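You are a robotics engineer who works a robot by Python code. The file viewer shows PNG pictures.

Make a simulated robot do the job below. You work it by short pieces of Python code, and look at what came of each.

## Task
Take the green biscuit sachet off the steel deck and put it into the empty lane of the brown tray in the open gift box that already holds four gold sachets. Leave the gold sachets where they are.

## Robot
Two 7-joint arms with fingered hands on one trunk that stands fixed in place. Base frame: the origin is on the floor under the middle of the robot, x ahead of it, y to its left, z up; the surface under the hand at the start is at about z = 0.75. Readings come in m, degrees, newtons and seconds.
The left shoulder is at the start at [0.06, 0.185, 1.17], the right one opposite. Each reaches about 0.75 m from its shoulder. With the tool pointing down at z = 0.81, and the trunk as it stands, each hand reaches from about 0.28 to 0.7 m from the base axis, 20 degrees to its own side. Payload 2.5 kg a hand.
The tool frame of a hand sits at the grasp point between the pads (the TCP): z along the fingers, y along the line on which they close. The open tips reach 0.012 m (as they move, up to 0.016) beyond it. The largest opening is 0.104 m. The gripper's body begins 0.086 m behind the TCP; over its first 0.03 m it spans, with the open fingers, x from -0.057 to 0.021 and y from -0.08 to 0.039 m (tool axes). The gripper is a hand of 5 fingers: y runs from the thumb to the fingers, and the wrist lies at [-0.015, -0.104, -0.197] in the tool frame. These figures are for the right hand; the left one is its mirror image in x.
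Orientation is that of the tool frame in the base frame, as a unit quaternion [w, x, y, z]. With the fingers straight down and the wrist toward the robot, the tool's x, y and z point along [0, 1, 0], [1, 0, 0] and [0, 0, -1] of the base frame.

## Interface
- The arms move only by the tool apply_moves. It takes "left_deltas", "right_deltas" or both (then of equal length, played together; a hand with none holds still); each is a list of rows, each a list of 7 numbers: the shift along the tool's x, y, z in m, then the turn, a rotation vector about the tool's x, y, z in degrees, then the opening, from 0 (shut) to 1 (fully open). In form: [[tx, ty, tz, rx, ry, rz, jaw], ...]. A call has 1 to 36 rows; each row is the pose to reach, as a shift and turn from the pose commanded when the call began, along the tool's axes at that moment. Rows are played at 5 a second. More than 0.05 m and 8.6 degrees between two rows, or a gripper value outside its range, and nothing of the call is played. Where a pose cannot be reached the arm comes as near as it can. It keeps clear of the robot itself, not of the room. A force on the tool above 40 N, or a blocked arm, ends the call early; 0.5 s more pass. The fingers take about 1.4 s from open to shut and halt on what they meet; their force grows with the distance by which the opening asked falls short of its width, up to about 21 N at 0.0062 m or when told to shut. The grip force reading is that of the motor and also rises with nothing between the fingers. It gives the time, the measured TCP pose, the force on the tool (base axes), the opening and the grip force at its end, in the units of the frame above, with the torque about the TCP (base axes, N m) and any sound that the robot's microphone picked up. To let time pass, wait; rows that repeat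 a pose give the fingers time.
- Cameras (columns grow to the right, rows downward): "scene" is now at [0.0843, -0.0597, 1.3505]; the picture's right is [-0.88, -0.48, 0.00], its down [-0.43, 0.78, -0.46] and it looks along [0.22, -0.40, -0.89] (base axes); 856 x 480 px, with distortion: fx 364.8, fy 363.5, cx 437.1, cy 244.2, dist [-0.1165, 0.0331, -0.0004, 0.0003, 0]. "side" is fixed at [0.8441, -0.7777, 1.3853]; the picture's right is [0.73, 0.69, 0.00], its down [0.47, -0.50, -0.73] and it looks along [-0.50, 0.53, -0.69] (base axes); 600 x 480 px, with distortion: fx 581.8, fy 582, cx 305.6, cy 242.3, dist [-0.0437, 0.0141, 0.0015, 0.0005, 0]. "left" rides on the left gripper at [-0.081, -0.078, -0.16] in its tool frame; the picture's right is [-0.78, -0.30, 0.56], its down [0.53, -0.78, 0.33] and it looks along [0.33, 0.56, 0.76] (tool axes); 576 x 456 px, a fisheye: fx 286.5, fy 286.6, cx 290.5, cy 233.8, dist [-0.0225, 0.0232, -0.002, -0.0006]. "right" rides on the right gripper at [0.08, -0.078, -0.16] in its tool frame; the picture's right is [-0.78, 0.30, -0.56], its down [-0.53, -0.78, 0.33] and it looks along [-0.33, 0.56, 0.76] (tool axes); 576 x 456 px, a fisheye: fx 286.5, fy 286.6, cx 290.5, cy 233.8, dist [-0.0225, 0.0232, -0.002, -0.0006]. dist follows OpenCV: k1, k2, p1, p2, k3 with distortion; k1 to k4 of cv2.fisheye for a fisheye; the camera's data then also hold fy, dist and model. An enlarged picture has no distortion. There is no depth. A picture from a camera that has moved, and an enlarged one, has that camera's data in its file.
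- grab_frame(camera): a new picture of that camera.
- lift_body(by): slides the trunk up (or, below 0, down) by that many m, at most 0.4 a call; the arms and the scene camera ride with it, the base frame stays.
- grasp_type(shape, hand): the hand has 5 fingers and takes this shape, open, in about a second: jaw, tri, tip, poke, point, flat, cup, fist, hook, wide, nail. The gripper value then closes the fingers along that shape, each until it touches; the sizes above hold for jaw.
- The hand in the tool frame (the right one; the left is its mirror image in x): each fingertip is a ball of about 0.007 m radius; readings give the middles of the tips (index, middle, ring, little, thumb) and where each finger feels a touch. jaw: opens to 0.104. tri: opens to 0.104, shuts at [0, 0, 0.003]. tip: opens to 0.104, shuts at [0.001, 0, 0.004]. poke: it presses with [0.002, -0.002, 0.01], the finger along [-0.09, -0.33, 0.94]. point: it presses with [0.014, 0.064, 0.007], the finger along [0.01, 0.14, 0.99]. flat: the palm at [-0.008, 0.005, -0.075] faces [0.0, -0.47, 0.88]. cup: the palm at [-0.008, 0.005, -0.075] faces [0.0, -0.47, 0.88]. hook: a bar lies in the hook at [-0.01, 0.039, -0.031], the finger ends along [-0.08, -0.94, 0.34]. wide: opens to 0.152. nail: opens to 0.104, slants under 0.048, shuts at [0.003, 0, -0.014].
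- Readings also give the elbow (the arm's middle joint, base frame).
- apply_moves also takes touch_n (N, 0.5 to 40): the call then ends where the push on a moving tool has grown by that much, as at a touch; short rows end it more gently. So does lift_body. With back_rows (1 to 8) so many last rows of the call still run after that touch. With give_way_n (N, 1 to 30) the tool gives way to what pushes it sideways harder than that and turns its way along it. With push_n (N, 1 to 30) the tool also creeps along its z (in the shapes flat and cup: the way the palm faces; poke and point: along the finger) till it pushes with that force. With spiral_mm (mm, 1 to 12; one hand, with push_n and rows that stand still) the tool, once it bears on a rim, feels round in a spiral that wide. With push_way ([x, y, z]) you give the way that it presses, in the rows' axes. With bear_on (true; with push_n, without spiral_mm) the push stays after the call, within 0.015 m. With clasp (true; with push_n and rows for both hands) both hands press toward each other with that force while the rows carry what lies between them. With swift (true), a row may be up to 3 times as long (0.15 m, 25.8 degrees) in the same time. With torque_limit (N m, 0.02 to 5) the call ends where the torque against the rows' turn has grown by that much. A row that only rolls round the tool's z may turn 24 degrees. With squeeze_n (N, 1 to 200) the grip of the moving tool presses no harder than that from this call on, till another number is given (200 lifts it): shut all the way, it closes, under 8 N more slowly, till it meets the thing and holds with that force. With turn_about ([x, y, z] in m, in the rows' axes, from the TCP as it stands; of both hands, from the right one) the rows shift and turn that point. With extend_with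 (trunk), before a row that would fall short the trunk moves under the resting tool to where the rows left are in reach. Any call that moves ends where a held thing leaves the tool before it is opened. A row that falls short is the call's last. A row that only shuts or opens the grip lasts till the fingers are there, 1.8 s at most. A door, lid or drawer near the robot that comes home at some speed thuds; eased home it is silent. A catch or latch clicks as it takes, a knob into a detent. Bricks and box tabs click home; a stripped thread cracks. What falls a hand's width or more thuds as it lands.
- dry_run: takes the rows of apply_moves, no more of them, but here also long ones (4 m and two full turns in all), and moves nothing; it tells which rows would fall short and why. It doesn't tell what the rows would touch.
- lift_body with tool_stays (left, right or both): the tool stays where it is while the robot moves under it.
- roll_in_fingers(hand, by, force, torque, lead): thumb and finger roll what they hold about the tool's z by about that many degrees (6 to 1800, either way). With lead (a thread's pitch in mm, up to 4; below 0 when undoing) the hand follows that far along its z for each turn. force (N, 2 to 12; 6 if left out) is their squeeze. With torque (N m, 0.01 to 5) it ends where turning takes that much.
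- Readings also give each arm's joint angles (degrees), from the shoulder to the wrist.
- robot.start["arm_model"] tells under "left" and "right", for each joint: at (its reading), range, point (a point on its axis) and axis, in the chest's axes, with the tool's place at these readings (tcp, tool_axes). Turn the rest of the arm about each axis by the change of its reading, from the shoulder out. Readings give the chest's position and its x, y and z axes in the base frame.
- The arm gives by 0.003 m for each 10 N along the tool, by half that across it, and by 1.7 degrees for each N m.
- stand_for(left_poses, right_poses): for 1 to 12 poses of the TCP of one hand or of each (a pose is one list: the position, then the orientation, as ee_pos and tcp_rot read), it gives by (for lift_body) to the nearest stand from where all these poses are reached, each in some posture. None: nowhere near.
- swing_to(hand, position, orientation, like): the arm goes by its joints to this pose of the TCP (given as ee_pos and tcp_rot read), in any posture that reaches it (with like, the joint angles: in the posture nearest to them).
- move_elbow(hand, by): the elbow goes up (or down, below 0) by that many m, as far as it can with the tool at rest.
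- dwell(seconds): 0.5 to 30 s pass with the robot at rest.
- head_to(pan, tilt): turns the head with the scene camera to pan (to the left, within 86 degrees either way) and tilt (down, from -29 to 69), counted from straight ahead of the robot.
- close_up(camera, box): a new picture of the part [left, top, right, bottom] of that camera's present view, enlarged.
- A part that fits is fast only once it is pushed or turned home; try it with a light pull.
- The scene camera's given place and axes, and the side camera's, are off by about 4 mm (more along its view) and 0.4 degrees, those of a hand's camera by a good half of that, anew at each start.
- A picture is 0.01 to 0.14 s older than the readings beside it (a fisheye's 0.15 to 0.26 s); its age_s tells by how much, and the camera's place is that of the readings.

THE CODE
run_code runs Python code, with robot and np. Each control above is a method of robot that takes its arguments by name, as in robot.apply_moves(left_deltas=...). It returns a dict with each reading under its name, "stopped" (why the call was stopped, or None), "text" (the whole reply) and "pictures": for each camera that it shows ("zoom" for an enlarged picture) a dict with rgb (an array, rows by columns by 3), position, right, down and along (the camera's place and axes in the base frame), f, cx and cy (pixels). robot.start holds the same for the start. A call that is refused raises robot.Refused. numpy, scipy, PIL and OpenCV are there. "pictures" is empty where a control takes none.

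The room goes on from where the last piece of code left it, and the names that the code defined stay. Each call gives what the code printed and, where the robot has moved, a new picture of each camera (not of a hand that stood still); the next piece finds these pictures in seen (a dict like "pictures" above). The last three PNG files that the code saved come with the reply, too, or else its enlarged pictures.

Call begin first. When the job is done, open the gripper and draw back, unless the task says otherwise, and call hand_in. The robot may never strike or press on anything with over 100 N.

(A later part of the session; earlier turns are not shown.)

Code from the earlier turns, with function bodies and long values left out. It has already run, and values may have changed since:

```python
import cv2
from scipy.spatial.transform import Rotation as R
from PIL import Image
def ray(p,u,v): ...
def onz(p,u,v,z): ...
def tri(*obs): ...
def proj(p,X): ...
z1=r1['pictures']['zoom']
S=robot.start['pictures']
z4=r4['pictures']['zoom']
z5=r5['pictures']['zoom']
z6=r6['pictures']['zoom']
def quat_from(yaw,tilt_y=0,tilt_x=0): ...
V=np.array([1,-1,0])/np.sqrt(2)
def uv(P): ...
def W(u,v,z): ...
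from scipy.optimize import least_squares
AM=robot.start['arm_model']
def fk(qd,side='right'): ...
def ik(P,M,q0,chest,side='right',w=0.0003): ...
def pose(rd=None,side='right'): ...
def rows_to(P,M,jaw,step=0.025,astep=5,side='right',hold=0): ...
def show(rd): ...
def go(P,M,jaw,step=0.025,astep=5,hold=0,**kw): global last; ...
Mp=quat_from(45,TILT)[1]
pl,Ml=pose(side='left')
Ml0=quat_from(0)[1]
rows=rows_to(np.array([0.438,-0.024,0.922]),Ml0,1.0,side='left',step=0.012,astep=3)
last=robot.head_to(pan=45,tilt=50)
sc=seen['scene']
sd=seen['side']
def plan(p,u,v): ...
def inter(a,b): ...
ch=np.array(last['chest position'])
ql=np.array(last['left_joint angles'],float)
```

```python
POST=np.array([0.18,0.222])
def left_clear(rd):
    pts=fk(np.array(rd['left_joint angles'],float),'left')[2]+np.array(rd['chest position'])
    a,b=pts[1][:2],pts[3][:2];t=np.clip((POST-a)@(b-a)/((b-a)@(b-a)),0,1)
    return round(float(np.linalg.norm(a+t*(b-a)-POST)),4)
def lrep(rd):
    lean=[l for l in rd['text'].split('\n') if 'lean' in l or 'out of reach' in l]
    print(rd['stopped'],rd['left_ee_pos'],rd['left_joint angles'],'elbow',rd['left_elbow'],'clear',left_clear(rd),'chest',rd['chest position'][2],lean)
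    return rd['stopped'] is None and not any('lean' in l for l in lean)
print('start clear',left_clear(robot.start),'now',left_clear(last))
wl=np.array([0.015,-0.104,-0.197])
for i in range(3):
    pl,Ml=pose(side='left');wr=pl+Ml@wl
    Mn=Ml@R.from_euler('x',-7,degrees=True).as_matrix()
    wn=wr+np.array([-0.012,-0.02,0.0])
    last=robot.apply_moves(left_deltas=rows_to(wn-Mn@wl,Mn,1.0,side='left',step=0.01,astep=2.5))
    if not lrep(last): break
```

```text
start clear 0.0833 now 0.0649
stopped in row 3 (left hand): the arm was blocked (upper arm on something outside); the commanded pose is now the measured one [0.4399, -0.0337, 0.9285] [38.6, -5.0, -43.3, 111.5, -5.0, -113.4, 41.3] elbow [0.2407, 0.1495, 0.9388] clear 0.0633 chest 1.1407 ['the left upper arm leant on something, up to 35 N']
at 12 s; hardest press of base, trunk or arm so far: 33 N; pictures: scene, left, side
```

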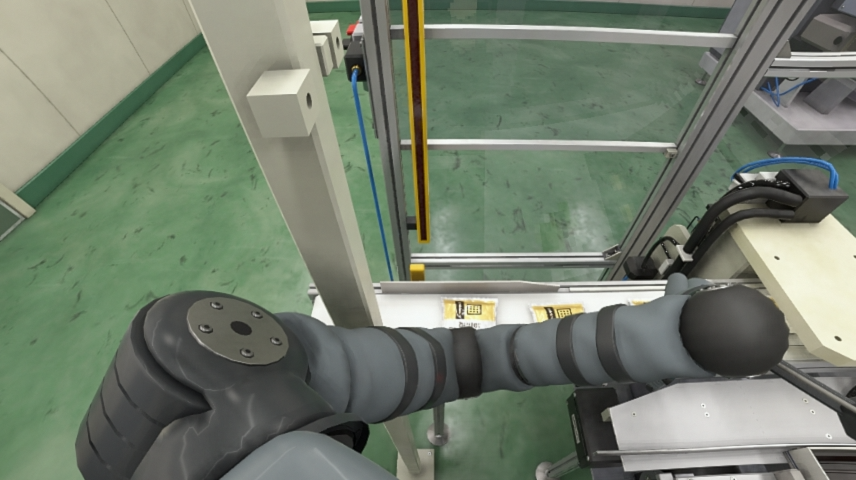

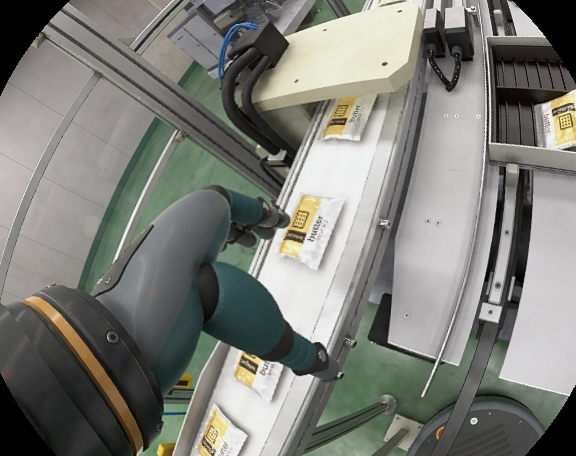

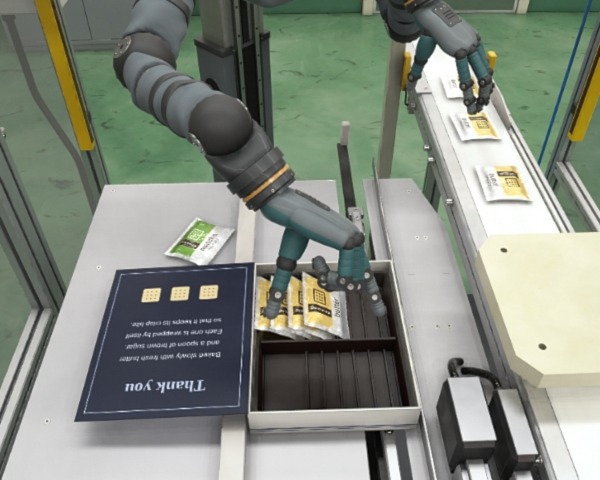

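```python
ch=np.array(last['chest position']);ql=np.array(last['left_joint angles'],float)
def segd(a,b,c):
    a=a[:2];b=b[:2];t=np.clip((c-a)@(b-a)/((b-a)@(b-a)+1e-9),0,1);return float(np.linalg.norm(a+t*(b-a)-c))
def lstate(q):
    p,M,pts=fk(q,'left');pts=pts+ch
    return dict(tcp=(p+ch).round(3),z=M[:,2].round(2),elbow=pts[3].round(3),wrist=pts[5].round(3),cu=round(segd(pts[1],pts[3],POST),3),cf=round(segd(pts[3],pts[5],POST),3))
print(AM['left']['range'])
for qt in [np.array([26,-11,-34,112,-12,-90,30.]),np.array([10,-3,-34,122,-10,-70,30.])]:
    print(qt)
    for s in [0,0.1,0.25,0.5,0.75,1]: print('  ',s,lstate(ql+(qt-ql)*s))
print('yellow sensor top',[onz(seen['side'],408,54,z).round(3) for z in (0.85,0.88,0.91)])
```

```text
[[-66.0, 170.0], [-23.0, 147.0], [-147.0, 147.0], [2.0, 144.0], [-164.0, 164.0], [-115.0, 115.0], [-172.0, 172.0]]
[ 26. -11. -34. 112. -12. -90.  30.]
   0 {'tcp': array([ 0.439, -0.032,  0.932]), 'z': array([ 0.06, -0.01, -1.  ]), 'elbow': array([0.24 , 0.145, 0.941]), 'wrist': array([ 0.323, -0.015,  1.122]), 'cu': 0.063, 'cf': 0.098}
   0.1 {'tcp': array([ 0.442, -0.037,  0.931]), 'z': array([ 0.08, -0.03, -1.  ]), 'elbow': array([0.235, 0.142, 0.937]), 'wrist': array([ 0.323, -0.014,  1.12 ]), 'cu': 0.065, 'cf': 0.097}
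   0.25 {'tcp': array([ 0.447, -0.044,  0.931]), 'z': array([ 0.1 , -0.07, -0.99]), 'elbow': array([0.228, 0.138, 0.932]), 'wrist': array([ 0.324, -0.012,  1.116]), 'cu': 0.069, 'cf': 0.097}
   0.5 {'tcp': array([ 0.455, -0.053,  0.932]), 'z': array([ 0.14, -0.12, -0.98]), 'elbow': array([0.216, 0.132, 0.925]), 'wrist': array([ 0.326, -0.008,  1.109]), 'cu': 0.074, 'cf': 0.097}
   0.75 {'tcp': array([ 0.464, -0.059,  0.933]), 'z': array([ 0.19, -0.16, -0.97]), 'elbow': array([0.204, 0.126, 0.918]), 'wrist': array([ 0.327, -0.004,  1.101]), 'cu': 0.081, 'cf': 0.099}
   1 {'tcp': array([ 0.473, -0.062,  0.934]), 'z': array([ 0.23, -0.2 , -0.95]), 'elbow': array([0.191, 0.119, 0.912]), 'wrist': array([3.280e-01, 1.000e-03, 1.092e+00]), 'cu': 0.088, 'cf': 0.103}
[ 10.  -3. -34. 122. -10. -70.  30.]
   0 {'tcp': array([ 0.439, -0.032,  0.932]), 'z': array([ 0.06, -0.01, -1.  ]), 'elbow': array([0.24 , 0.145, 0.941]), 'wrist': array([ 0.323, -0.015,  1.122]), 'cu': 0.063, 'cf': 0.098}
   0.1 {'tcp': array([ 0.441, -0.038,  0.926]), 'z': array([ 0.08, -0.05, -1.  ]), 'elbow': array([0.23 , 0.146, 0.932]), 'wrist': array([ 0.321, -0.01 ,  1.113]), 'cu': 0.064, 'cf': 0.091}
   0.25 {'tcp': array([ 0.444, -0.046,  0.92 ]), 'z': array([ 0.12, -0.11, -0.99]), 'elbow': array([0.214, 0.148, 0.92 ]), 'wrist': array([ 0.317, -0.003,  1.099]), 'cu': 0.065, 'cf': 0.082}
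   0.5 {'tcp': array([ 0.447, -0.055,  0.913]), 'z': array([ 0.19, -0.21, -0.96]), 'elbow': array([0.186, 0.151, 0.902]), 'wrist': array([0.31 , 0.01 , 1.077]), 'cu': 0.068, 'cf': 0.072}
   0.75 {'tcp': array([ 0.449, -0.059,  0.91 ]), 'z': array([ 0.27, -0.29, -0.92]), 'elbow': array([0.156, 0.153, 0.889]), 'wrist': array([0.3  , 0.023, 1.055]), 'cu': 0.073, 'cf': 0.073}
   1 {'tcp': array([ 0.449, -0.056,  0.91 ]), 'z': array([ 0.36, -0.35, -0.87]), 'elbow': array([0.124, 0.156, 0.878]), 'wrist': array([0.288, 0.036, 1.035]), 'cu': 0.086, 'cf': 0.086}
yellow sensor top [array([0.221, 0.193, 0.85 ]), array([0.256, 0.138, 0.88 ]), array([0.291, 0.084, 0.91 ])]
at 12 s; hardest press of base, trunk or arm so far: 33 N; pictures: none, as the robot has not moved
```

```python
qt=np.array([29,-12,-35,111,-12,-98,31.])
print(lstate(qt))
p,M,_=fk(qt,'left');Mc=np.array(last['chest axes']).T
qq=R.from_matrix(Mc@M).as_quat()
try:
    last=robot.swing_to(hand='left',position=list(map(float,Mc@p+ch)),orientation=[float(qq[3]),float(qq[0]),float(qq[1]),float(qq[2])],like=list(map(float,qt)))
    lrep(last);print(last['text'])
except robot.Refused as e: print('refused',e)
```

```text
{'tcp': array([ 0.461, -0.058,  0.933]), 'z': array([ 0.16, -0.15, -0.98]), 'elbow': array([0.202, 0.114, 0.92 ]), 'wrist': array([ 0.329, -0.008,  1.106]), 'cu': 0.087, 'cf': 0.11}
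stopped (left hand): the arm was blocked (upper arm on something outside); the commanded pose is now the measured one [0.4414, -0.0363, 0.9286] [35.6, -8.7, -40.8, 111.0, -10.2, -112.2, 36.6] elbow [0.2246, 0.1314, 0.933] clear 0.0718 chest 1.1415 ['the left upper arm leant on something, up to 24 N']
t: 14.1
left_ee_pos: [0.4414, -0.0363, 0.9286]
left_tcp_rot: [0.022, 0.709, 0.704, 0.019]
left_wrist_force: [-0.2, 0.6, -0.4]
left_moment: [-0.03, 0.02, 0.01]
left_finger_gap: 0.1037
left_grip_force: 0.1
left_shape: jaw
left_fingertips: [[-0.0059, 0.0584, 0.0026], [0.0107, 0.0589, 0.0035], [0.0275, 0.0606, 0.0006], [0.043, 0.0561, -0.0193], [0.0009, -0.0593, 0.0019]]
left_joint angles: [35.6, -8.7, -40.8, 111.0, -10.2, -112.2, 36.6]
left_elbow: [0.2246, 0.1314, 0.933]
right_ee_pos: [0.5803, -0.4634, 0.8997]
right_tcp_rot: [0.261, 0.369, 0.885, -0.108]
right_wrist_force: [-0.7, 0.7, -0.5]
right_moment: [-0.03, 0.03, -0.02]
right_finger_gap: 0.104
right_grip_force: 0.1
right_shape: tip
right_fingertips: [[-0.0004, 0.0586, 0.0016], [-0.0094, -0.0029, -0.0468], [-0.0244, -0.0076, -0.0546], [-0.0356, -0.0074, -0.0616], [-0.001, -0.0607, 0.0013]]
right_joint angles: [45.6, 52.4, -19.4, 59.7, 70.5, -57.6, -73.1]
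right_elbow: [0.1958, -0.3938, 1.0353]
the left upper arm leant on something, up to 24 N
trunk travel left (down, up): [-0.696, 0.154]
chest position: [0.0031, -0.0025, 1.1415]
chest axes: [[1.0, 0.0002, -0.0036], [-0.0002, 1.0, 0.0027], [0.0036, -0.0027, 1.0]]
head pan, tilt: [44.9, 50.0]
hardest press of base, trunk or arm so far: 33 N
stops so far: 4
stopped (left hand): the arm was blocked (upper arm on something outside); the commanded pose is now the measured one
at 14 s; hardest press of base, trunk or arm so far: 33 N; pictures: scene, side
```

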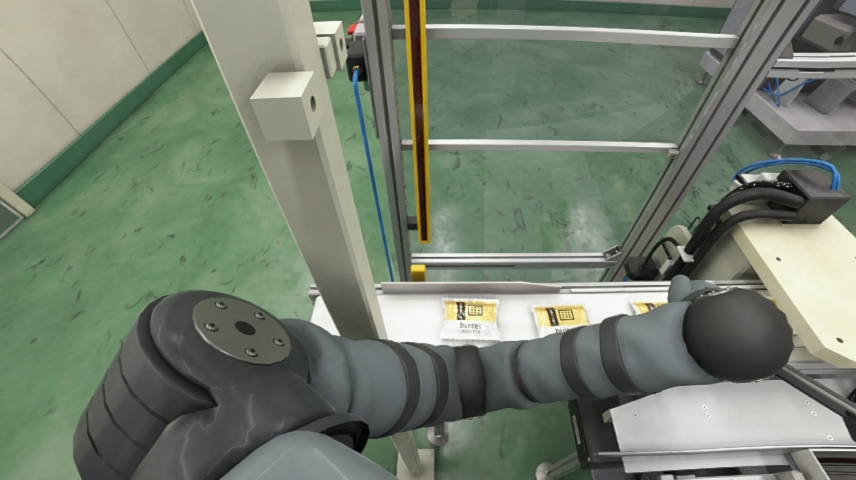

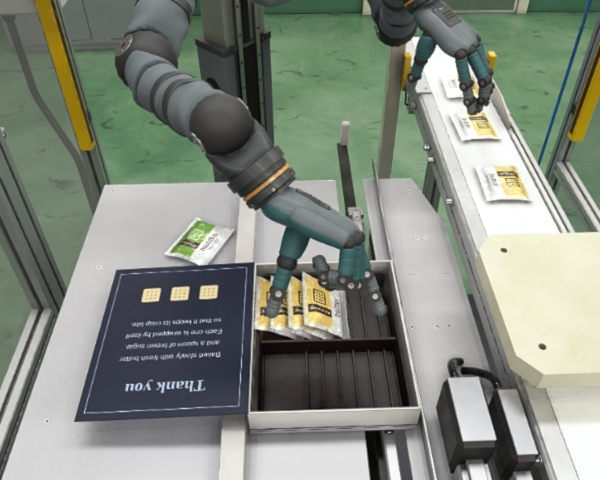

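```python
last=robot.dwell(seconds=0.5);ok=lrep(last)
if ok:
    ch=np.array(last['chest position']);Mc=np.array(last['chest axes']).T
    p,M,_=fk(qt,'left');qq=R.from_matrix(Mc@M).as_quat()
    try:
        last=robot.swing_to(hand='left',position=list(map(float,Mc@p+ch)),orientation=[float(qq[3]),float(qq[0]),float(qq[1]),float(qq[2])],like=list(map(float,qt)))
        lrep(last)
    except robot.Refused as e: print('refused',e)
```

```text
None [0.4413, -0.0357, 0.9287] [35.6, -8.6, -40.8, 110.9, -10.2, -112.0, 36.7] elbow [0.2246, 0.1314, 0.933] clear 0.0713 chest 1.1415 []
stopped (left hand): the arm was blocked (upper arm on something outside); the commanded pose is now the measured one [0.4485, -0.0459, 0.9344] [38.2, -5.4, -43.9, 111.5, -6.0, -109.5, 41.6] elbow [0.2388, 0.1471, 0.9412] clear 0.0627 chest 1.1407 ['the left upper arm leant on something, up to 30 N']
at 16 s; hardest press of base, trunk or arm so far: 33 N; pictures: scene, left, side
```

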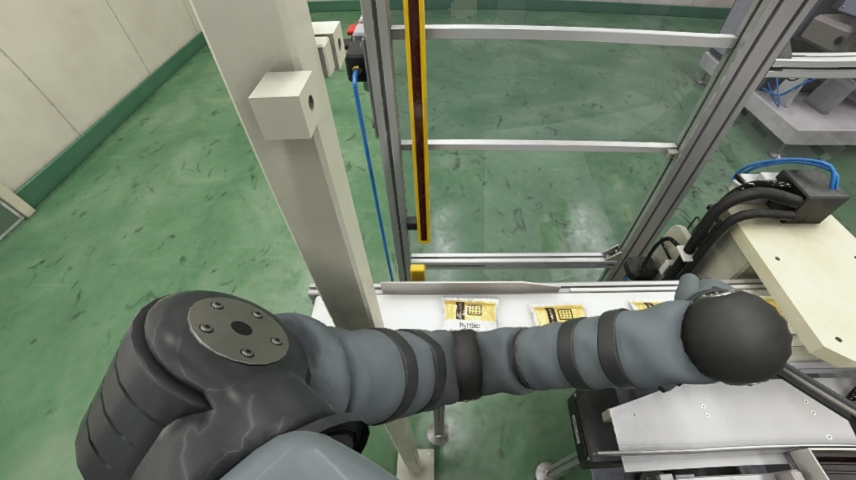

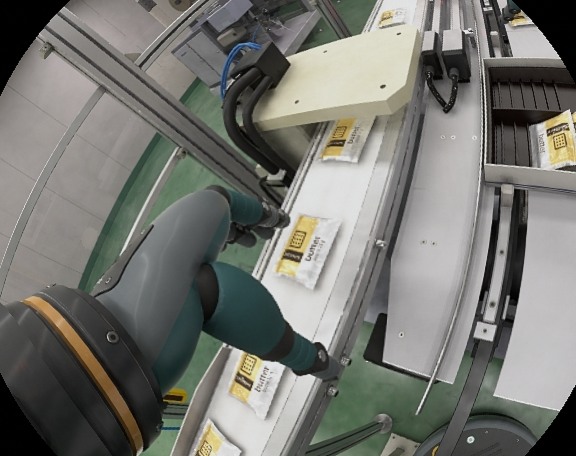

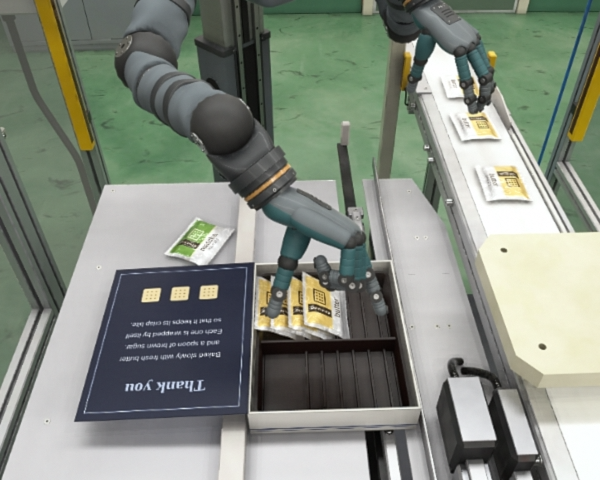

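```python
last=robot.move_elbow(hand='left',by=-0.012);lrep(last);print(last['text'])
```

```text
None [0.4484, -0.0457, 0.9342] [35.0, -9.4, -40.7, 111.3, -11.2, -108.8, 36.0] elbow [0.2247, 0.1306, 0.9342] clear 0.074 chest 1.1404 ['the left upper arm leant on something, up to 6 N']
t: 16.4
left_ee_pos: [0.4484, -0.0457, 0.9342]
left_tcp_rot: [0.051, 0.716, 0.696, 0.027]
left_wrist_force: [-0.2, 0.7, 0.3]
left_moment: [-0.01, 0.02, -0.01]
left_finger_gap: 0.1037
left_grip_force: 0.0
left_shape: jaw
left_fingertips: [[-0.0059, 0.0584, 0.0026], [0.0107, 0.0589, 0.0035], [0.0275, 0.0606, 0.0006], [0.043, 0.0561, -0.0193], [0.0009, -0.0593, 0.0019]]
left_joint angles: [35.0, -9.4, -40.7, 111.3, -11.2, -108.8, 36.0]
left_elbow: [0.2247, 0.1306, 0.9342]
right_ee_pos: [0.5815, -0.4622, 0.8985]
right_tcp_rot: [0.26, 0.37, 0.886, -0.109]
right_wrist_force: [-1.0, 0.8, -0.4]
right_moment: [0.03, 0.0, 0.01]
right_finger_gap: 0.104
right_grip_force: 0.1
right_shape: tip
right_fingertips: [[-0.0004, 0.0586, 0.0016], [-0.0094, -0.0029, -0.0468], [-0.0244, -0.0076, -0.0546], [-0.0356, -0.0074, -0.0616], [-0.001, -0.0607, 0.0013]]
right_joint angles: [45.8, 52.3, -19.5, 59.7, 70.3, -57.8, -73.0]
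right_elbow: [0.1947, -0.3926, 1.0346]
the left upper arm leant on something, up to 6 N
trunk travel left (down, up): [-0.696, 0.154]
chest position: [0.0034, -0.0025, 1.1404]
chest axes: [[1.0, 0.0002, -0.0036], [-0.0002, 1.0, 0.0026], [0.0036, -0.0026, 1.0]]
head pan, tilt: [44.9, 50.0]
hardest press of base, trunk or arm so far: 33 N
stops so far: 5
at 16 s; hardest press of base, trunk or arm so far: 33 N; pictures: scene, side
```

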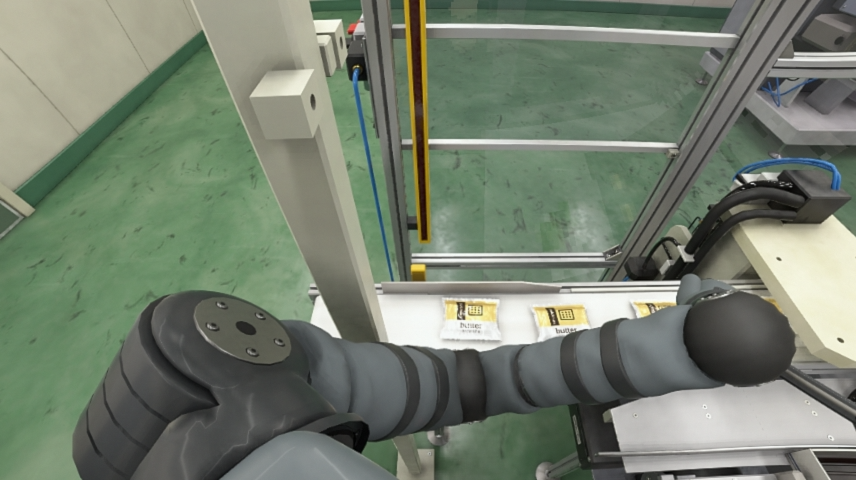

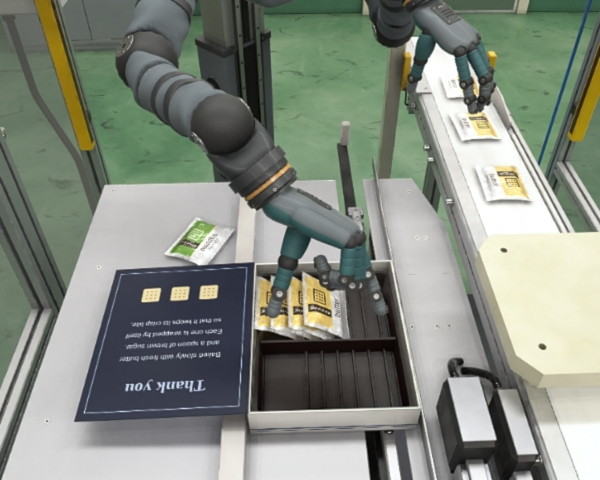

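```python
last=robot.move_elbow(hand='left',by=-0.012);lrep(last)
last=robot.head_to(pan=-45,tilt=58);lrep(last)
```

```text
None [0.4484, -0.0454, 0.9339] [34.9, -9.4, -40.8, 111.3, -11.2, -108.9, 36.1] elbow [0.2247, 0.1306, 0.9342] clear 0.074 chest 1.1405 []
None [0.4478, -0.0442, 0.9337] [34.9, -9.3, -40.7, 111.4, -11.2, -108.9, 36.0] elbow [0.2241, 0.1291, 0.9299] clear 0.0738 chest 1.1405 []
at 19 s; hardest press of base, trunk or arm so far: 33 N; pictures: scene, side
```

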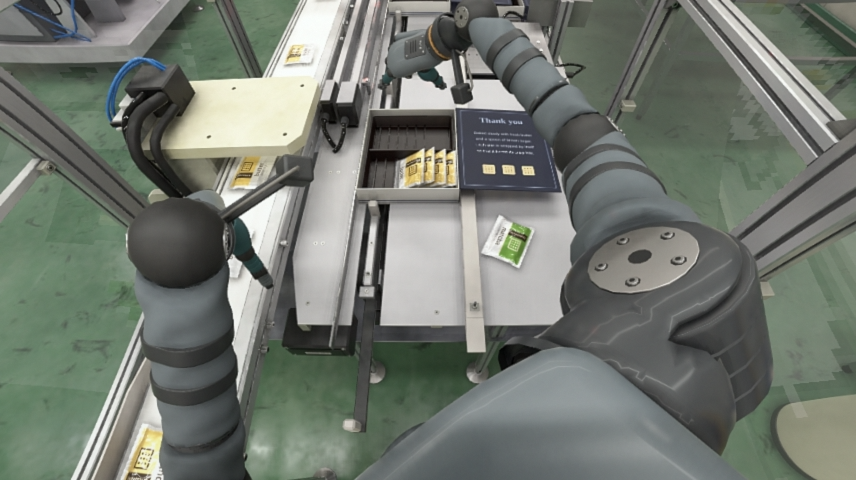

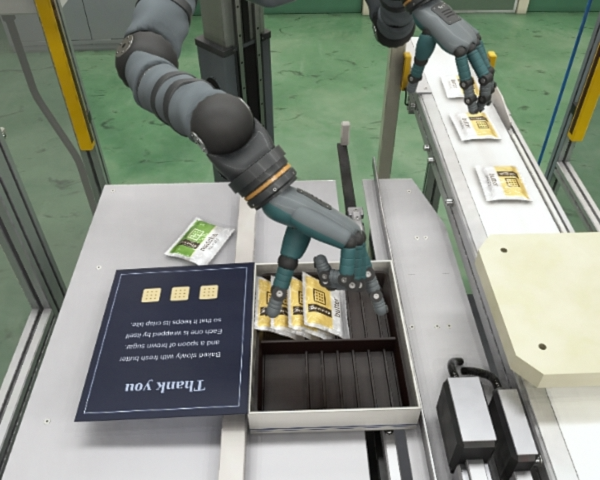

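```python
scA=seen['scene']
h1=robot.grab_frame(camera='right')['pictures']['right']
h2=robot.close_up(camera='right',box=[60,130,280,390])['pictures']['zoom']
last=robot.head_to(pan=-86,tilt=45);lrep(last)
scR=robot.grab_frame(camera='scene')['pictures']['scene']
```

```text
None [0.4478, -0.0443, 0.9337] [34.9, -9.3, -40.7, 111.4, -11.2, -108.9, 36.0] elbow [0.2241, 0.1291, 0.9299] clear 0.0739 chest 1.1405 []
at 20 s; hardest press of base, trunk or arm so far: 33 N; pictures: scene, side, 065_zoom.png
```

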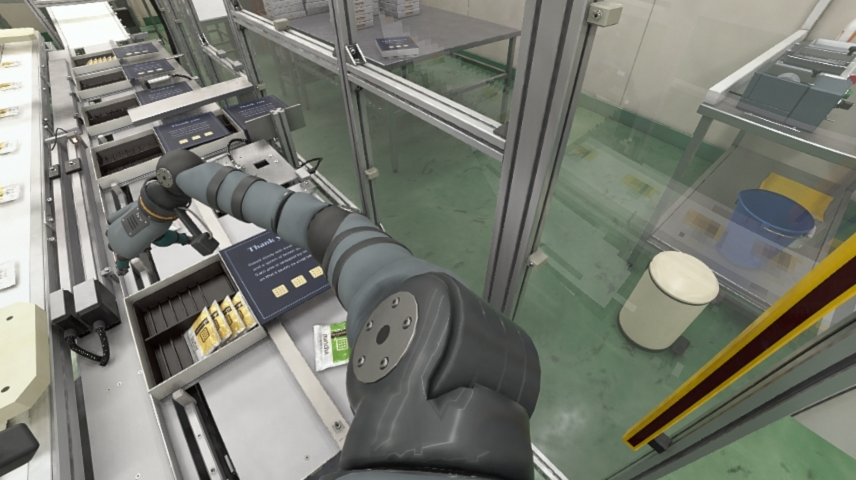

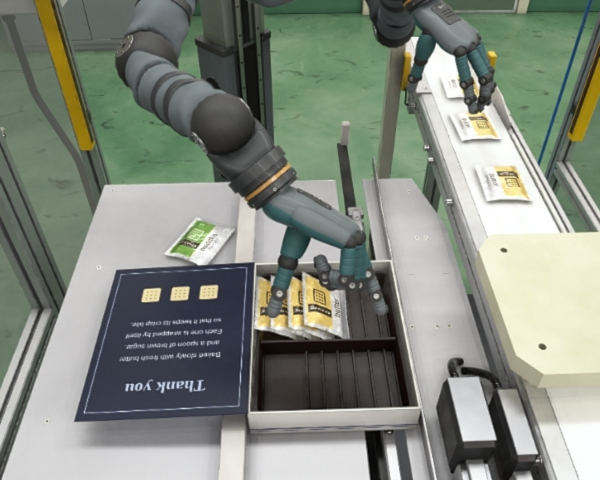

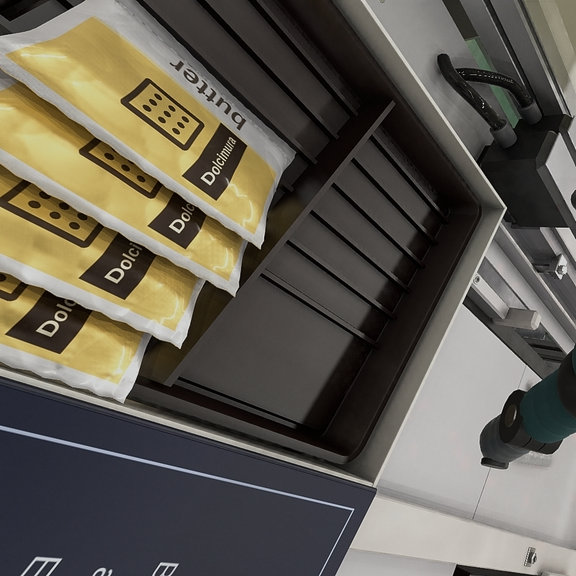

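```python
sd=S['side']
print('curtain bottom',tri((scR,630,445),(sd,87,150)))
print('hinge on post',tri((scR,537,258),(scA,765,289)))
print('post', [inter(plan(scR,u,150),plan(sd,8,150)).round(3) for u in (505,560)])
x,e=tri((h2,394,102),(z5,270,153),(z1,443,235));print('div +u end far edge',uv(x),e)
x,e=tri((h2,170,385),(z1,124,243));print('div -u end',uv(x),e)
x,e=tri((h2,376,344),(z5,428,307));print('rib1 far end',uv(x),e)
x,e=tri((h2,505,209),(z5,413,123),(z1,504,400));print('box corner',uv(x),e)
x,e=tri((h2,376,489),(z5,506,375),(z1,93,413));print('box corner',uv(x),e)
x,e=tri((h2,260,248),(z5,316,312),(z1,226,202));print('gold corner',uv(x),e)
im=cv2.cvtColor(h2['rgb'],cv2.COLOR_RGB2BGR)
def gam(rgb,g=0.5): return (255*(rgb/255.)**g).astype(np.uint8)
h3=robot.close_up(camera='right',box=[110,200,260,380])['pictures']['zoom']
s3=robot.close_up(camera='side',box=[245,325,425,435])['pictures']['zoom']
Image.fromarray(gam(h3['rgb'])).resize((1152,1152),Image.BICUBIC).save('a.png')
Image.fromarray(gam(s3['rgb'])).resize((s3['rgb'].shape[1]*2,s3['rgb'].shape[0]*2),Image.BICUBIC).save('b.png')
Image.fromarray(gam(z5['rgb'])).resize((1152,1152),Image.BICUBIC).save('c.png')
print(h3['rgb'].shape,s3['rgb'].shape)
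```

```text
curtain bottom (array([-0.2979, -0.302 ,  0.6149]), [0.0051, 0.0051])
hinge on post (array([-0.0701, -0.4795,  0.927 ]), [0.0008, 0.0008])
post [array([-0.004, -0.55 ]), array([-0.076, -0.531])]
div +u end far edge [0.1845 0.1249 0.7785] [0.0015, 0.0014, 0.0002]
div -u end [0.0115 0.1246 0.7777] [0.0001, 0.0001]
rib1 far end [0.0712 0.2293 0.75  ] [0.0001, 0.0001]
box corner [0.1953 0.2369 0.7961] [0.0014, 0.0009, 0.0008]
box corner [3.000e-04 2.372e-01 7.964e-01] [0.0011, 0.0009, 0.0005]
gold corner [0.0675 0.1109 0.7938] [0.0006, 0.0007, 0.0003]
(576, 576, 3) (479, 600, 3)
at 20 s; hardest press of base, trunk or arm so far: 33 N; pictures: a.png, b.png, c.png
```

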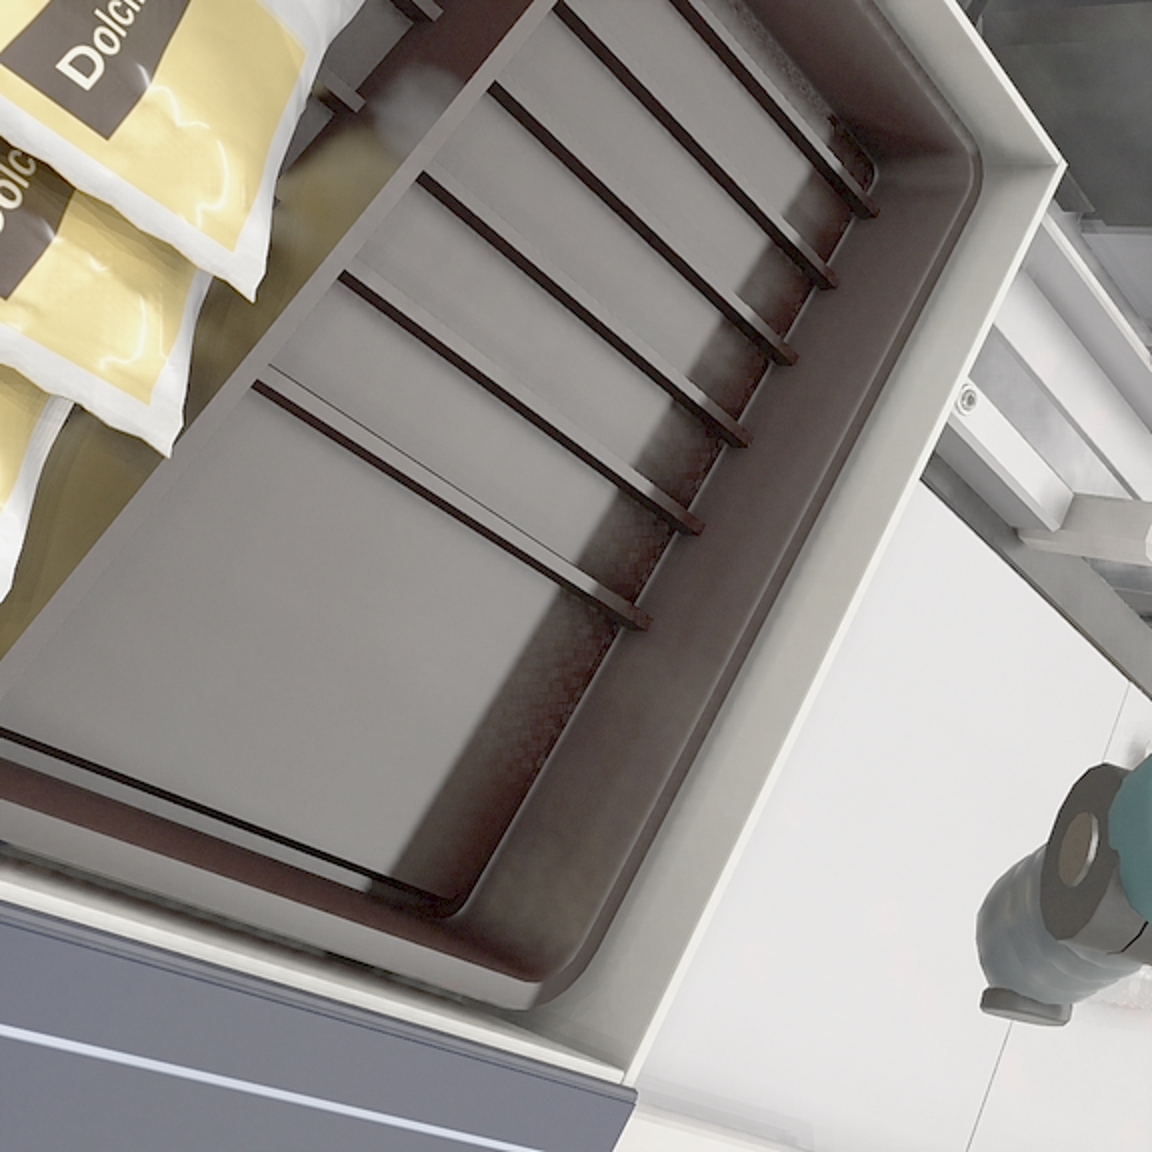

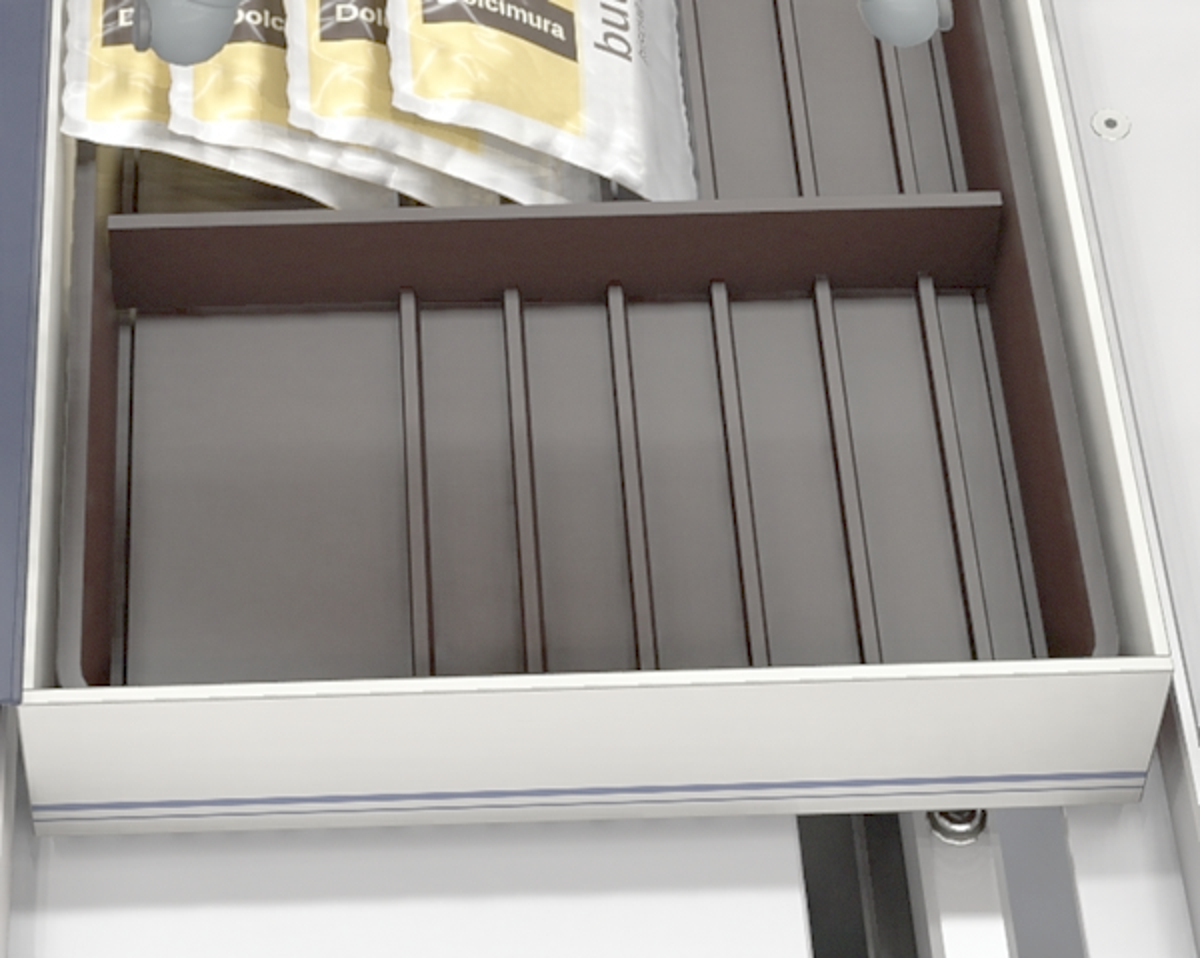

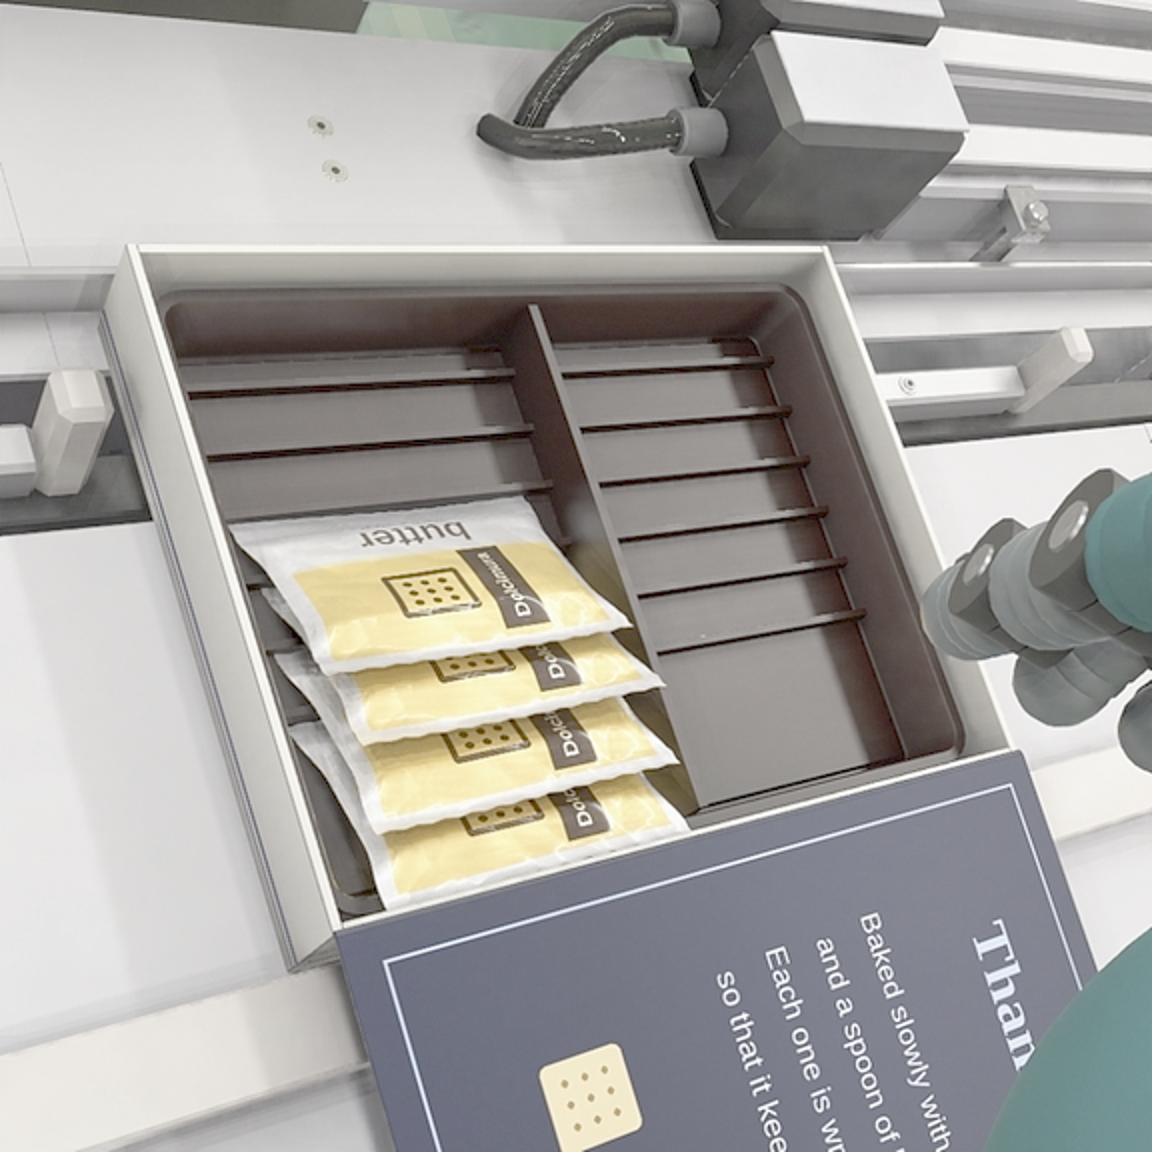

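```python
def vz(*obs):
    A=[];b=[]
    for p,u,v in obs:
        o,d=ray(p,u,v);o=uv(o);dv=d@V;dz=d[2];n=np.array([dz,-dv]);n/=np.linalg.norm(n);A.append(n);b.append(n@o[1:])
    A=np.array(A);b=np.array(b);x=np.linalg.lstsq(A,b,rcond=None)[0];return x.round(4),(A@x-b).round(4)
print('div top far edge',vz((h3,253/2,383/2),(h3,490/2,88/2),(s3,500/2,219/2),(z5,600/2,515/2)))
print('div foot',vz((s3,470/2,306/2),(s3,270/2,313/2)), [uv(onz(s3,470/2,306/2,z)) for z in (0.751,0.754,0.757)])
print('far wall foot',vz((h3,560/2,728/2),(z5,890/2,718/2)),[uv(onz(h3,560/2,728/2,z)) for z in (0.751,0.754,0.757)])
print('far tray rim inner',vz((h3,740/2,620/2),(z5,890/2,565/2)),[uv(onz(h3,740/2,620/2,z)) for z in (0.775,0.78,0.785)])
for a,c in [((652,620),(866,613)),((705,524),(847,561)),((752,438),(828,510)),((798,356),(810,459))]:
    x,e=tri((h3,a[0]/2,a[1]/2),(z5,c[0]/2,c[1]/2));print('rib far',uv(x),e)
for b in [(407,291),(512,289),(615,286),(718,282),(822,277),(925,273)]: print('rib near',uv(onz(s3,b[0]/2,b[1]/2,0.758)))
ch=np.array(last['chest position'])
def elbow_scan(P,M):
    out=[]
    for q2 in [10,20,30,40,50,60,70]:
        m=AM['right'];lo,hi=np.array(m['range']).T
        def f(q):
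            p,Rm,_=fk(q);return np.r_[(p+ch-P)*10,R.from_matrix(Rm@M.T).as_rotvec()*2,(q[1]-q2)*0.02]
        s=least_squares(f,np.array([-30,q2,45,125,40,-50,-35.]),bounds=(lo,hi))
        pts=fk(s.x)[2]+ch
        print('  ',s.x.round(0),round(s.cost,5),'elbow',pts[3].round(3),'x+y',round(pts[3][0]+pts[3][1],3))
for z in (0.757,0.82):
    print(z);elbow_scan(np.array([0.265,-0.404,z]),quat_from(19,-35)[1])
```

```text
div top far edge (array([0.1252, 0.7766]), array([ 0.0005,  0.0008, -0.0001, -0.0013]))
div foot (array([0.5831, 1.3853]), array([0., 0.])) [array([0.0818, 0.1269, 0.751 ]), array([0.0817, 0.129 , 0.754 ]), array([0.0816, 0.1312, 0.757 ])]
far wall foot (array([0.2301, 0.7467]), array([-0., -0.])) [array([0.0469, 0.2264, 0.751 ]), array([0.0465, 0.2238, 0.754 ]), array([0.0461, 0.2212, 0.757 ])]
far tray rim inner (array([0.2316, 0.7751]), array([-0., -0.])) [array([0.0747, 0.2316, 0.775 ]), array([0.0733, 0.2267, 0.78  ]), array([0.0719, 0.2218, 0.785 ])]
rib far [0.0728 0.2382 0.7451] [0.0005, 0.0005]
rib far [0.0927 0.2338 0.7503] [0.0008, 0.0008]
rib far [0.1092 0.2245 0.761 ] [0.0007, 0.0007]
rib far [0.1277 0.2208 0.7657] [0.0007, 0.0007]
rib near [0.0692 0.128  0.758 ]
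rib near [0.09   0.1281 0.758 ]
rib near [0.1104 0.128  0.758 ]
rib near [0.1308 0.1277 0.758 ]
rib near [0.1515 0.1271 0.758 ]
rib near [0.172  0.1268 0.758 ]
0.757
   [-42.  10.  35. 126.  32. -44. -53.] 0.0 elbow [-0.102 -0.243  0.933] x+y -0.345
   [-48.  20.  29. 126.  25. -38. -36.] 0.0 elbow [-0.114 -0.287  0.961] x+y -0.401
   [-54.  30.  25. 126.  14. -34. -17.] 0.0 elbow [-0.114 -0.327  0.991] x+y -0.441
   [-59.  40.  22. 126.   2. -32.   4.] 0.0 elbow [-0.103 -0.364  1.022] x+y -0.468
   [-65.  50.  20. 126. -11. -33.  25.] 0.0 elbow [-0.083 -0.396  1.052] x+y -0.479
   [-66.  58.  16. 125. -19. -38.  39.] 0.00248 elbow [-0.056 -0.418  1.068] x+y -0.474
   [-66.  68.   9. 125. -25. -45.  53.] 0.00993 elbow [-0.02  -0.437  1.084] x+y -0.457
0.82
   [-39.  10.  43. 137.  36. -59. -52.] 0.0 elbow [-0.095 -0.246  0.928] x+y -0.34
   [-48.  20.  39. 137.  32. -51. -38.] 0.0 elbow [-0.115 -0.289  0.964] x+y -0.405
   [-57.  30.  37. 137.  26. -44. -22.] 0.0 elbow [-0.122 -0.33   1.004] x+y -0.452
   [-66.  40.  36. 137.  17. -40.  -4.] 0.0 elbow [-0.115 -0.367  1.045] x+y -0.482
   [-66.  46.  34. 137.  12. -44.   5.] 0.0085 elbow [-0.097 -0.387  1.053] x+y -0.483
   [-66.  53.  31. 137.   7. -48.  14.] 0.0318 elbow [-0.075 -0.406  1.062] x+y -0.48
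   [-66.  61.  27. 137.   0. -54.  25.] 0.06598 elbow [-0.046 -0.424  1.074] x+y -0.471
at 20 s; hardest press of base, trunk or arm so far: 33 N; pictures: none, as the robot has not moved
```

```python
def elbow_scan2(P,M,q2s=(30,45,60,75)):
    for q2 in q2s:
        m=AM['right'];lo,hi=np.array(m['range']).T
        def f(q):
            p,Rm,_=fk(q);return np.r_[(p+ch-P)*10,R.from_matrix(Rm@M.T).as_rotvec()*2,(q[1]-q2)*0.02]
        s=min((least_squares(f,np.array([10,q2,0,100,a,-80,b]),bounds=(lo,hi)) for a in (0.,60.) for b in (0.,60.)),key=lambda s:s.cost)
        pts=fk(s.x)[2]+ch
        print('  ',s.x.round(0),round(s.cost,5),'elbow',pts[3].round(3),'x+y',round(pts[3][0]+pts[3][1],3))
for tilt in (-20,-30):
    print('pick',tilt);elbow_scan2(np.array([0.265,-0.404,0.757]),quat_from(-71,tilt)[1])
sh=ch+np.array([0.0571,-0.1821,0.0006]);wr_=np.array([-0.015,-0.104,-0.197])
for yaw in (35,45):
  for tilt in (-25,-30,-35):
    M=quat_from(yaw,tilt)[1]
    print(yaw,tilt,[round(float(np.linalg.norm(W(u,0.172,0.766)+M@wr_-sh)),3) for u in (0.085,0.10)],robot.dry_run(right_deltas=rows_to(W(0.095,0.172,0.766),M,1.0))['text'].split('\n')[0])
# sachet outline
for nm,a,b in [('AB mid',(398,358),(207,250)),('CD mid',(450,122),(453,252))]:
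    print(nm,onz(z6,*a,0.7557).round(4),onz(z4,*b,0.7557).round(4))
```

```text
pick -20
   [ -12.   30.    4.  116.  -11. -109.   62.] 0.0 elbow [ 0.031 -0.321  0.909] x+y -0.291
   [ -12.   45.   -7.  116.    3. -111.   79.] 0.0 elbow [ 0.041 -0.374  0.949] x+y -0.334
   [  -6.   60.  -22.  116.   18. -108.   96.] 0.0 elbow [ 0.066 -0.415  0.999] x+y -0.349
   [ 44.  75. -85. 116.  37. -96. 118.] 0.0 elbow [ 0.124 -0.441  1.079] x+y -0.317
pick -30
   [  -5.   29.   -2.  109.  -17. -115.   56.] 0.00051 elbow [ 0.059 -0.317  0.905] x+y -0.258
   [  -4.   45.  -15.  109.    3. -115.   75.] 0.00389 elbow [ 0.067 -0.374  0.947] x+y -0.307
   [  12.   60.  -40.  109.   23. -114.   94.] 0.0 elbow [ 0.105 -0.412  1.002] x+y -0.307
   [  51.   70.  -90.  111.   42. -102.  112.] 0.00646 elbow [ 0.146 -0.432  1.072] x+y -0.286
35 -25 [0.518, 0.52] every row is in reach
35 -30 [0.506, 0.509] every row is in reach
35 -35 [0.497, 0.499] every row is in reach
45 -25 [0.532, 0.534] right hand would fall short: row 6 (row 6: the arm is stretched; short by 0.007 m and 0.0 degrees; the last pose is in reach with the trunk moved by -0.05 m; with extend_with the robot looks for a place from which the rows are in reach)
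45 -30 [0.52, 0.521] every row is in reach
45 -35 [0.509, 0.511] every row is in reach
AB mid [ 0.2535 -0.3612  0.7557] [ 0.2483 -0.3629  0.7557]
CD mid [ 0.2807 -0.4442  0.7557] [ 0.2784 -0.4476  0.7557]
at 20 s; hardest press of base, trunk or arm so far: 33 N; pictures: scene, side
```

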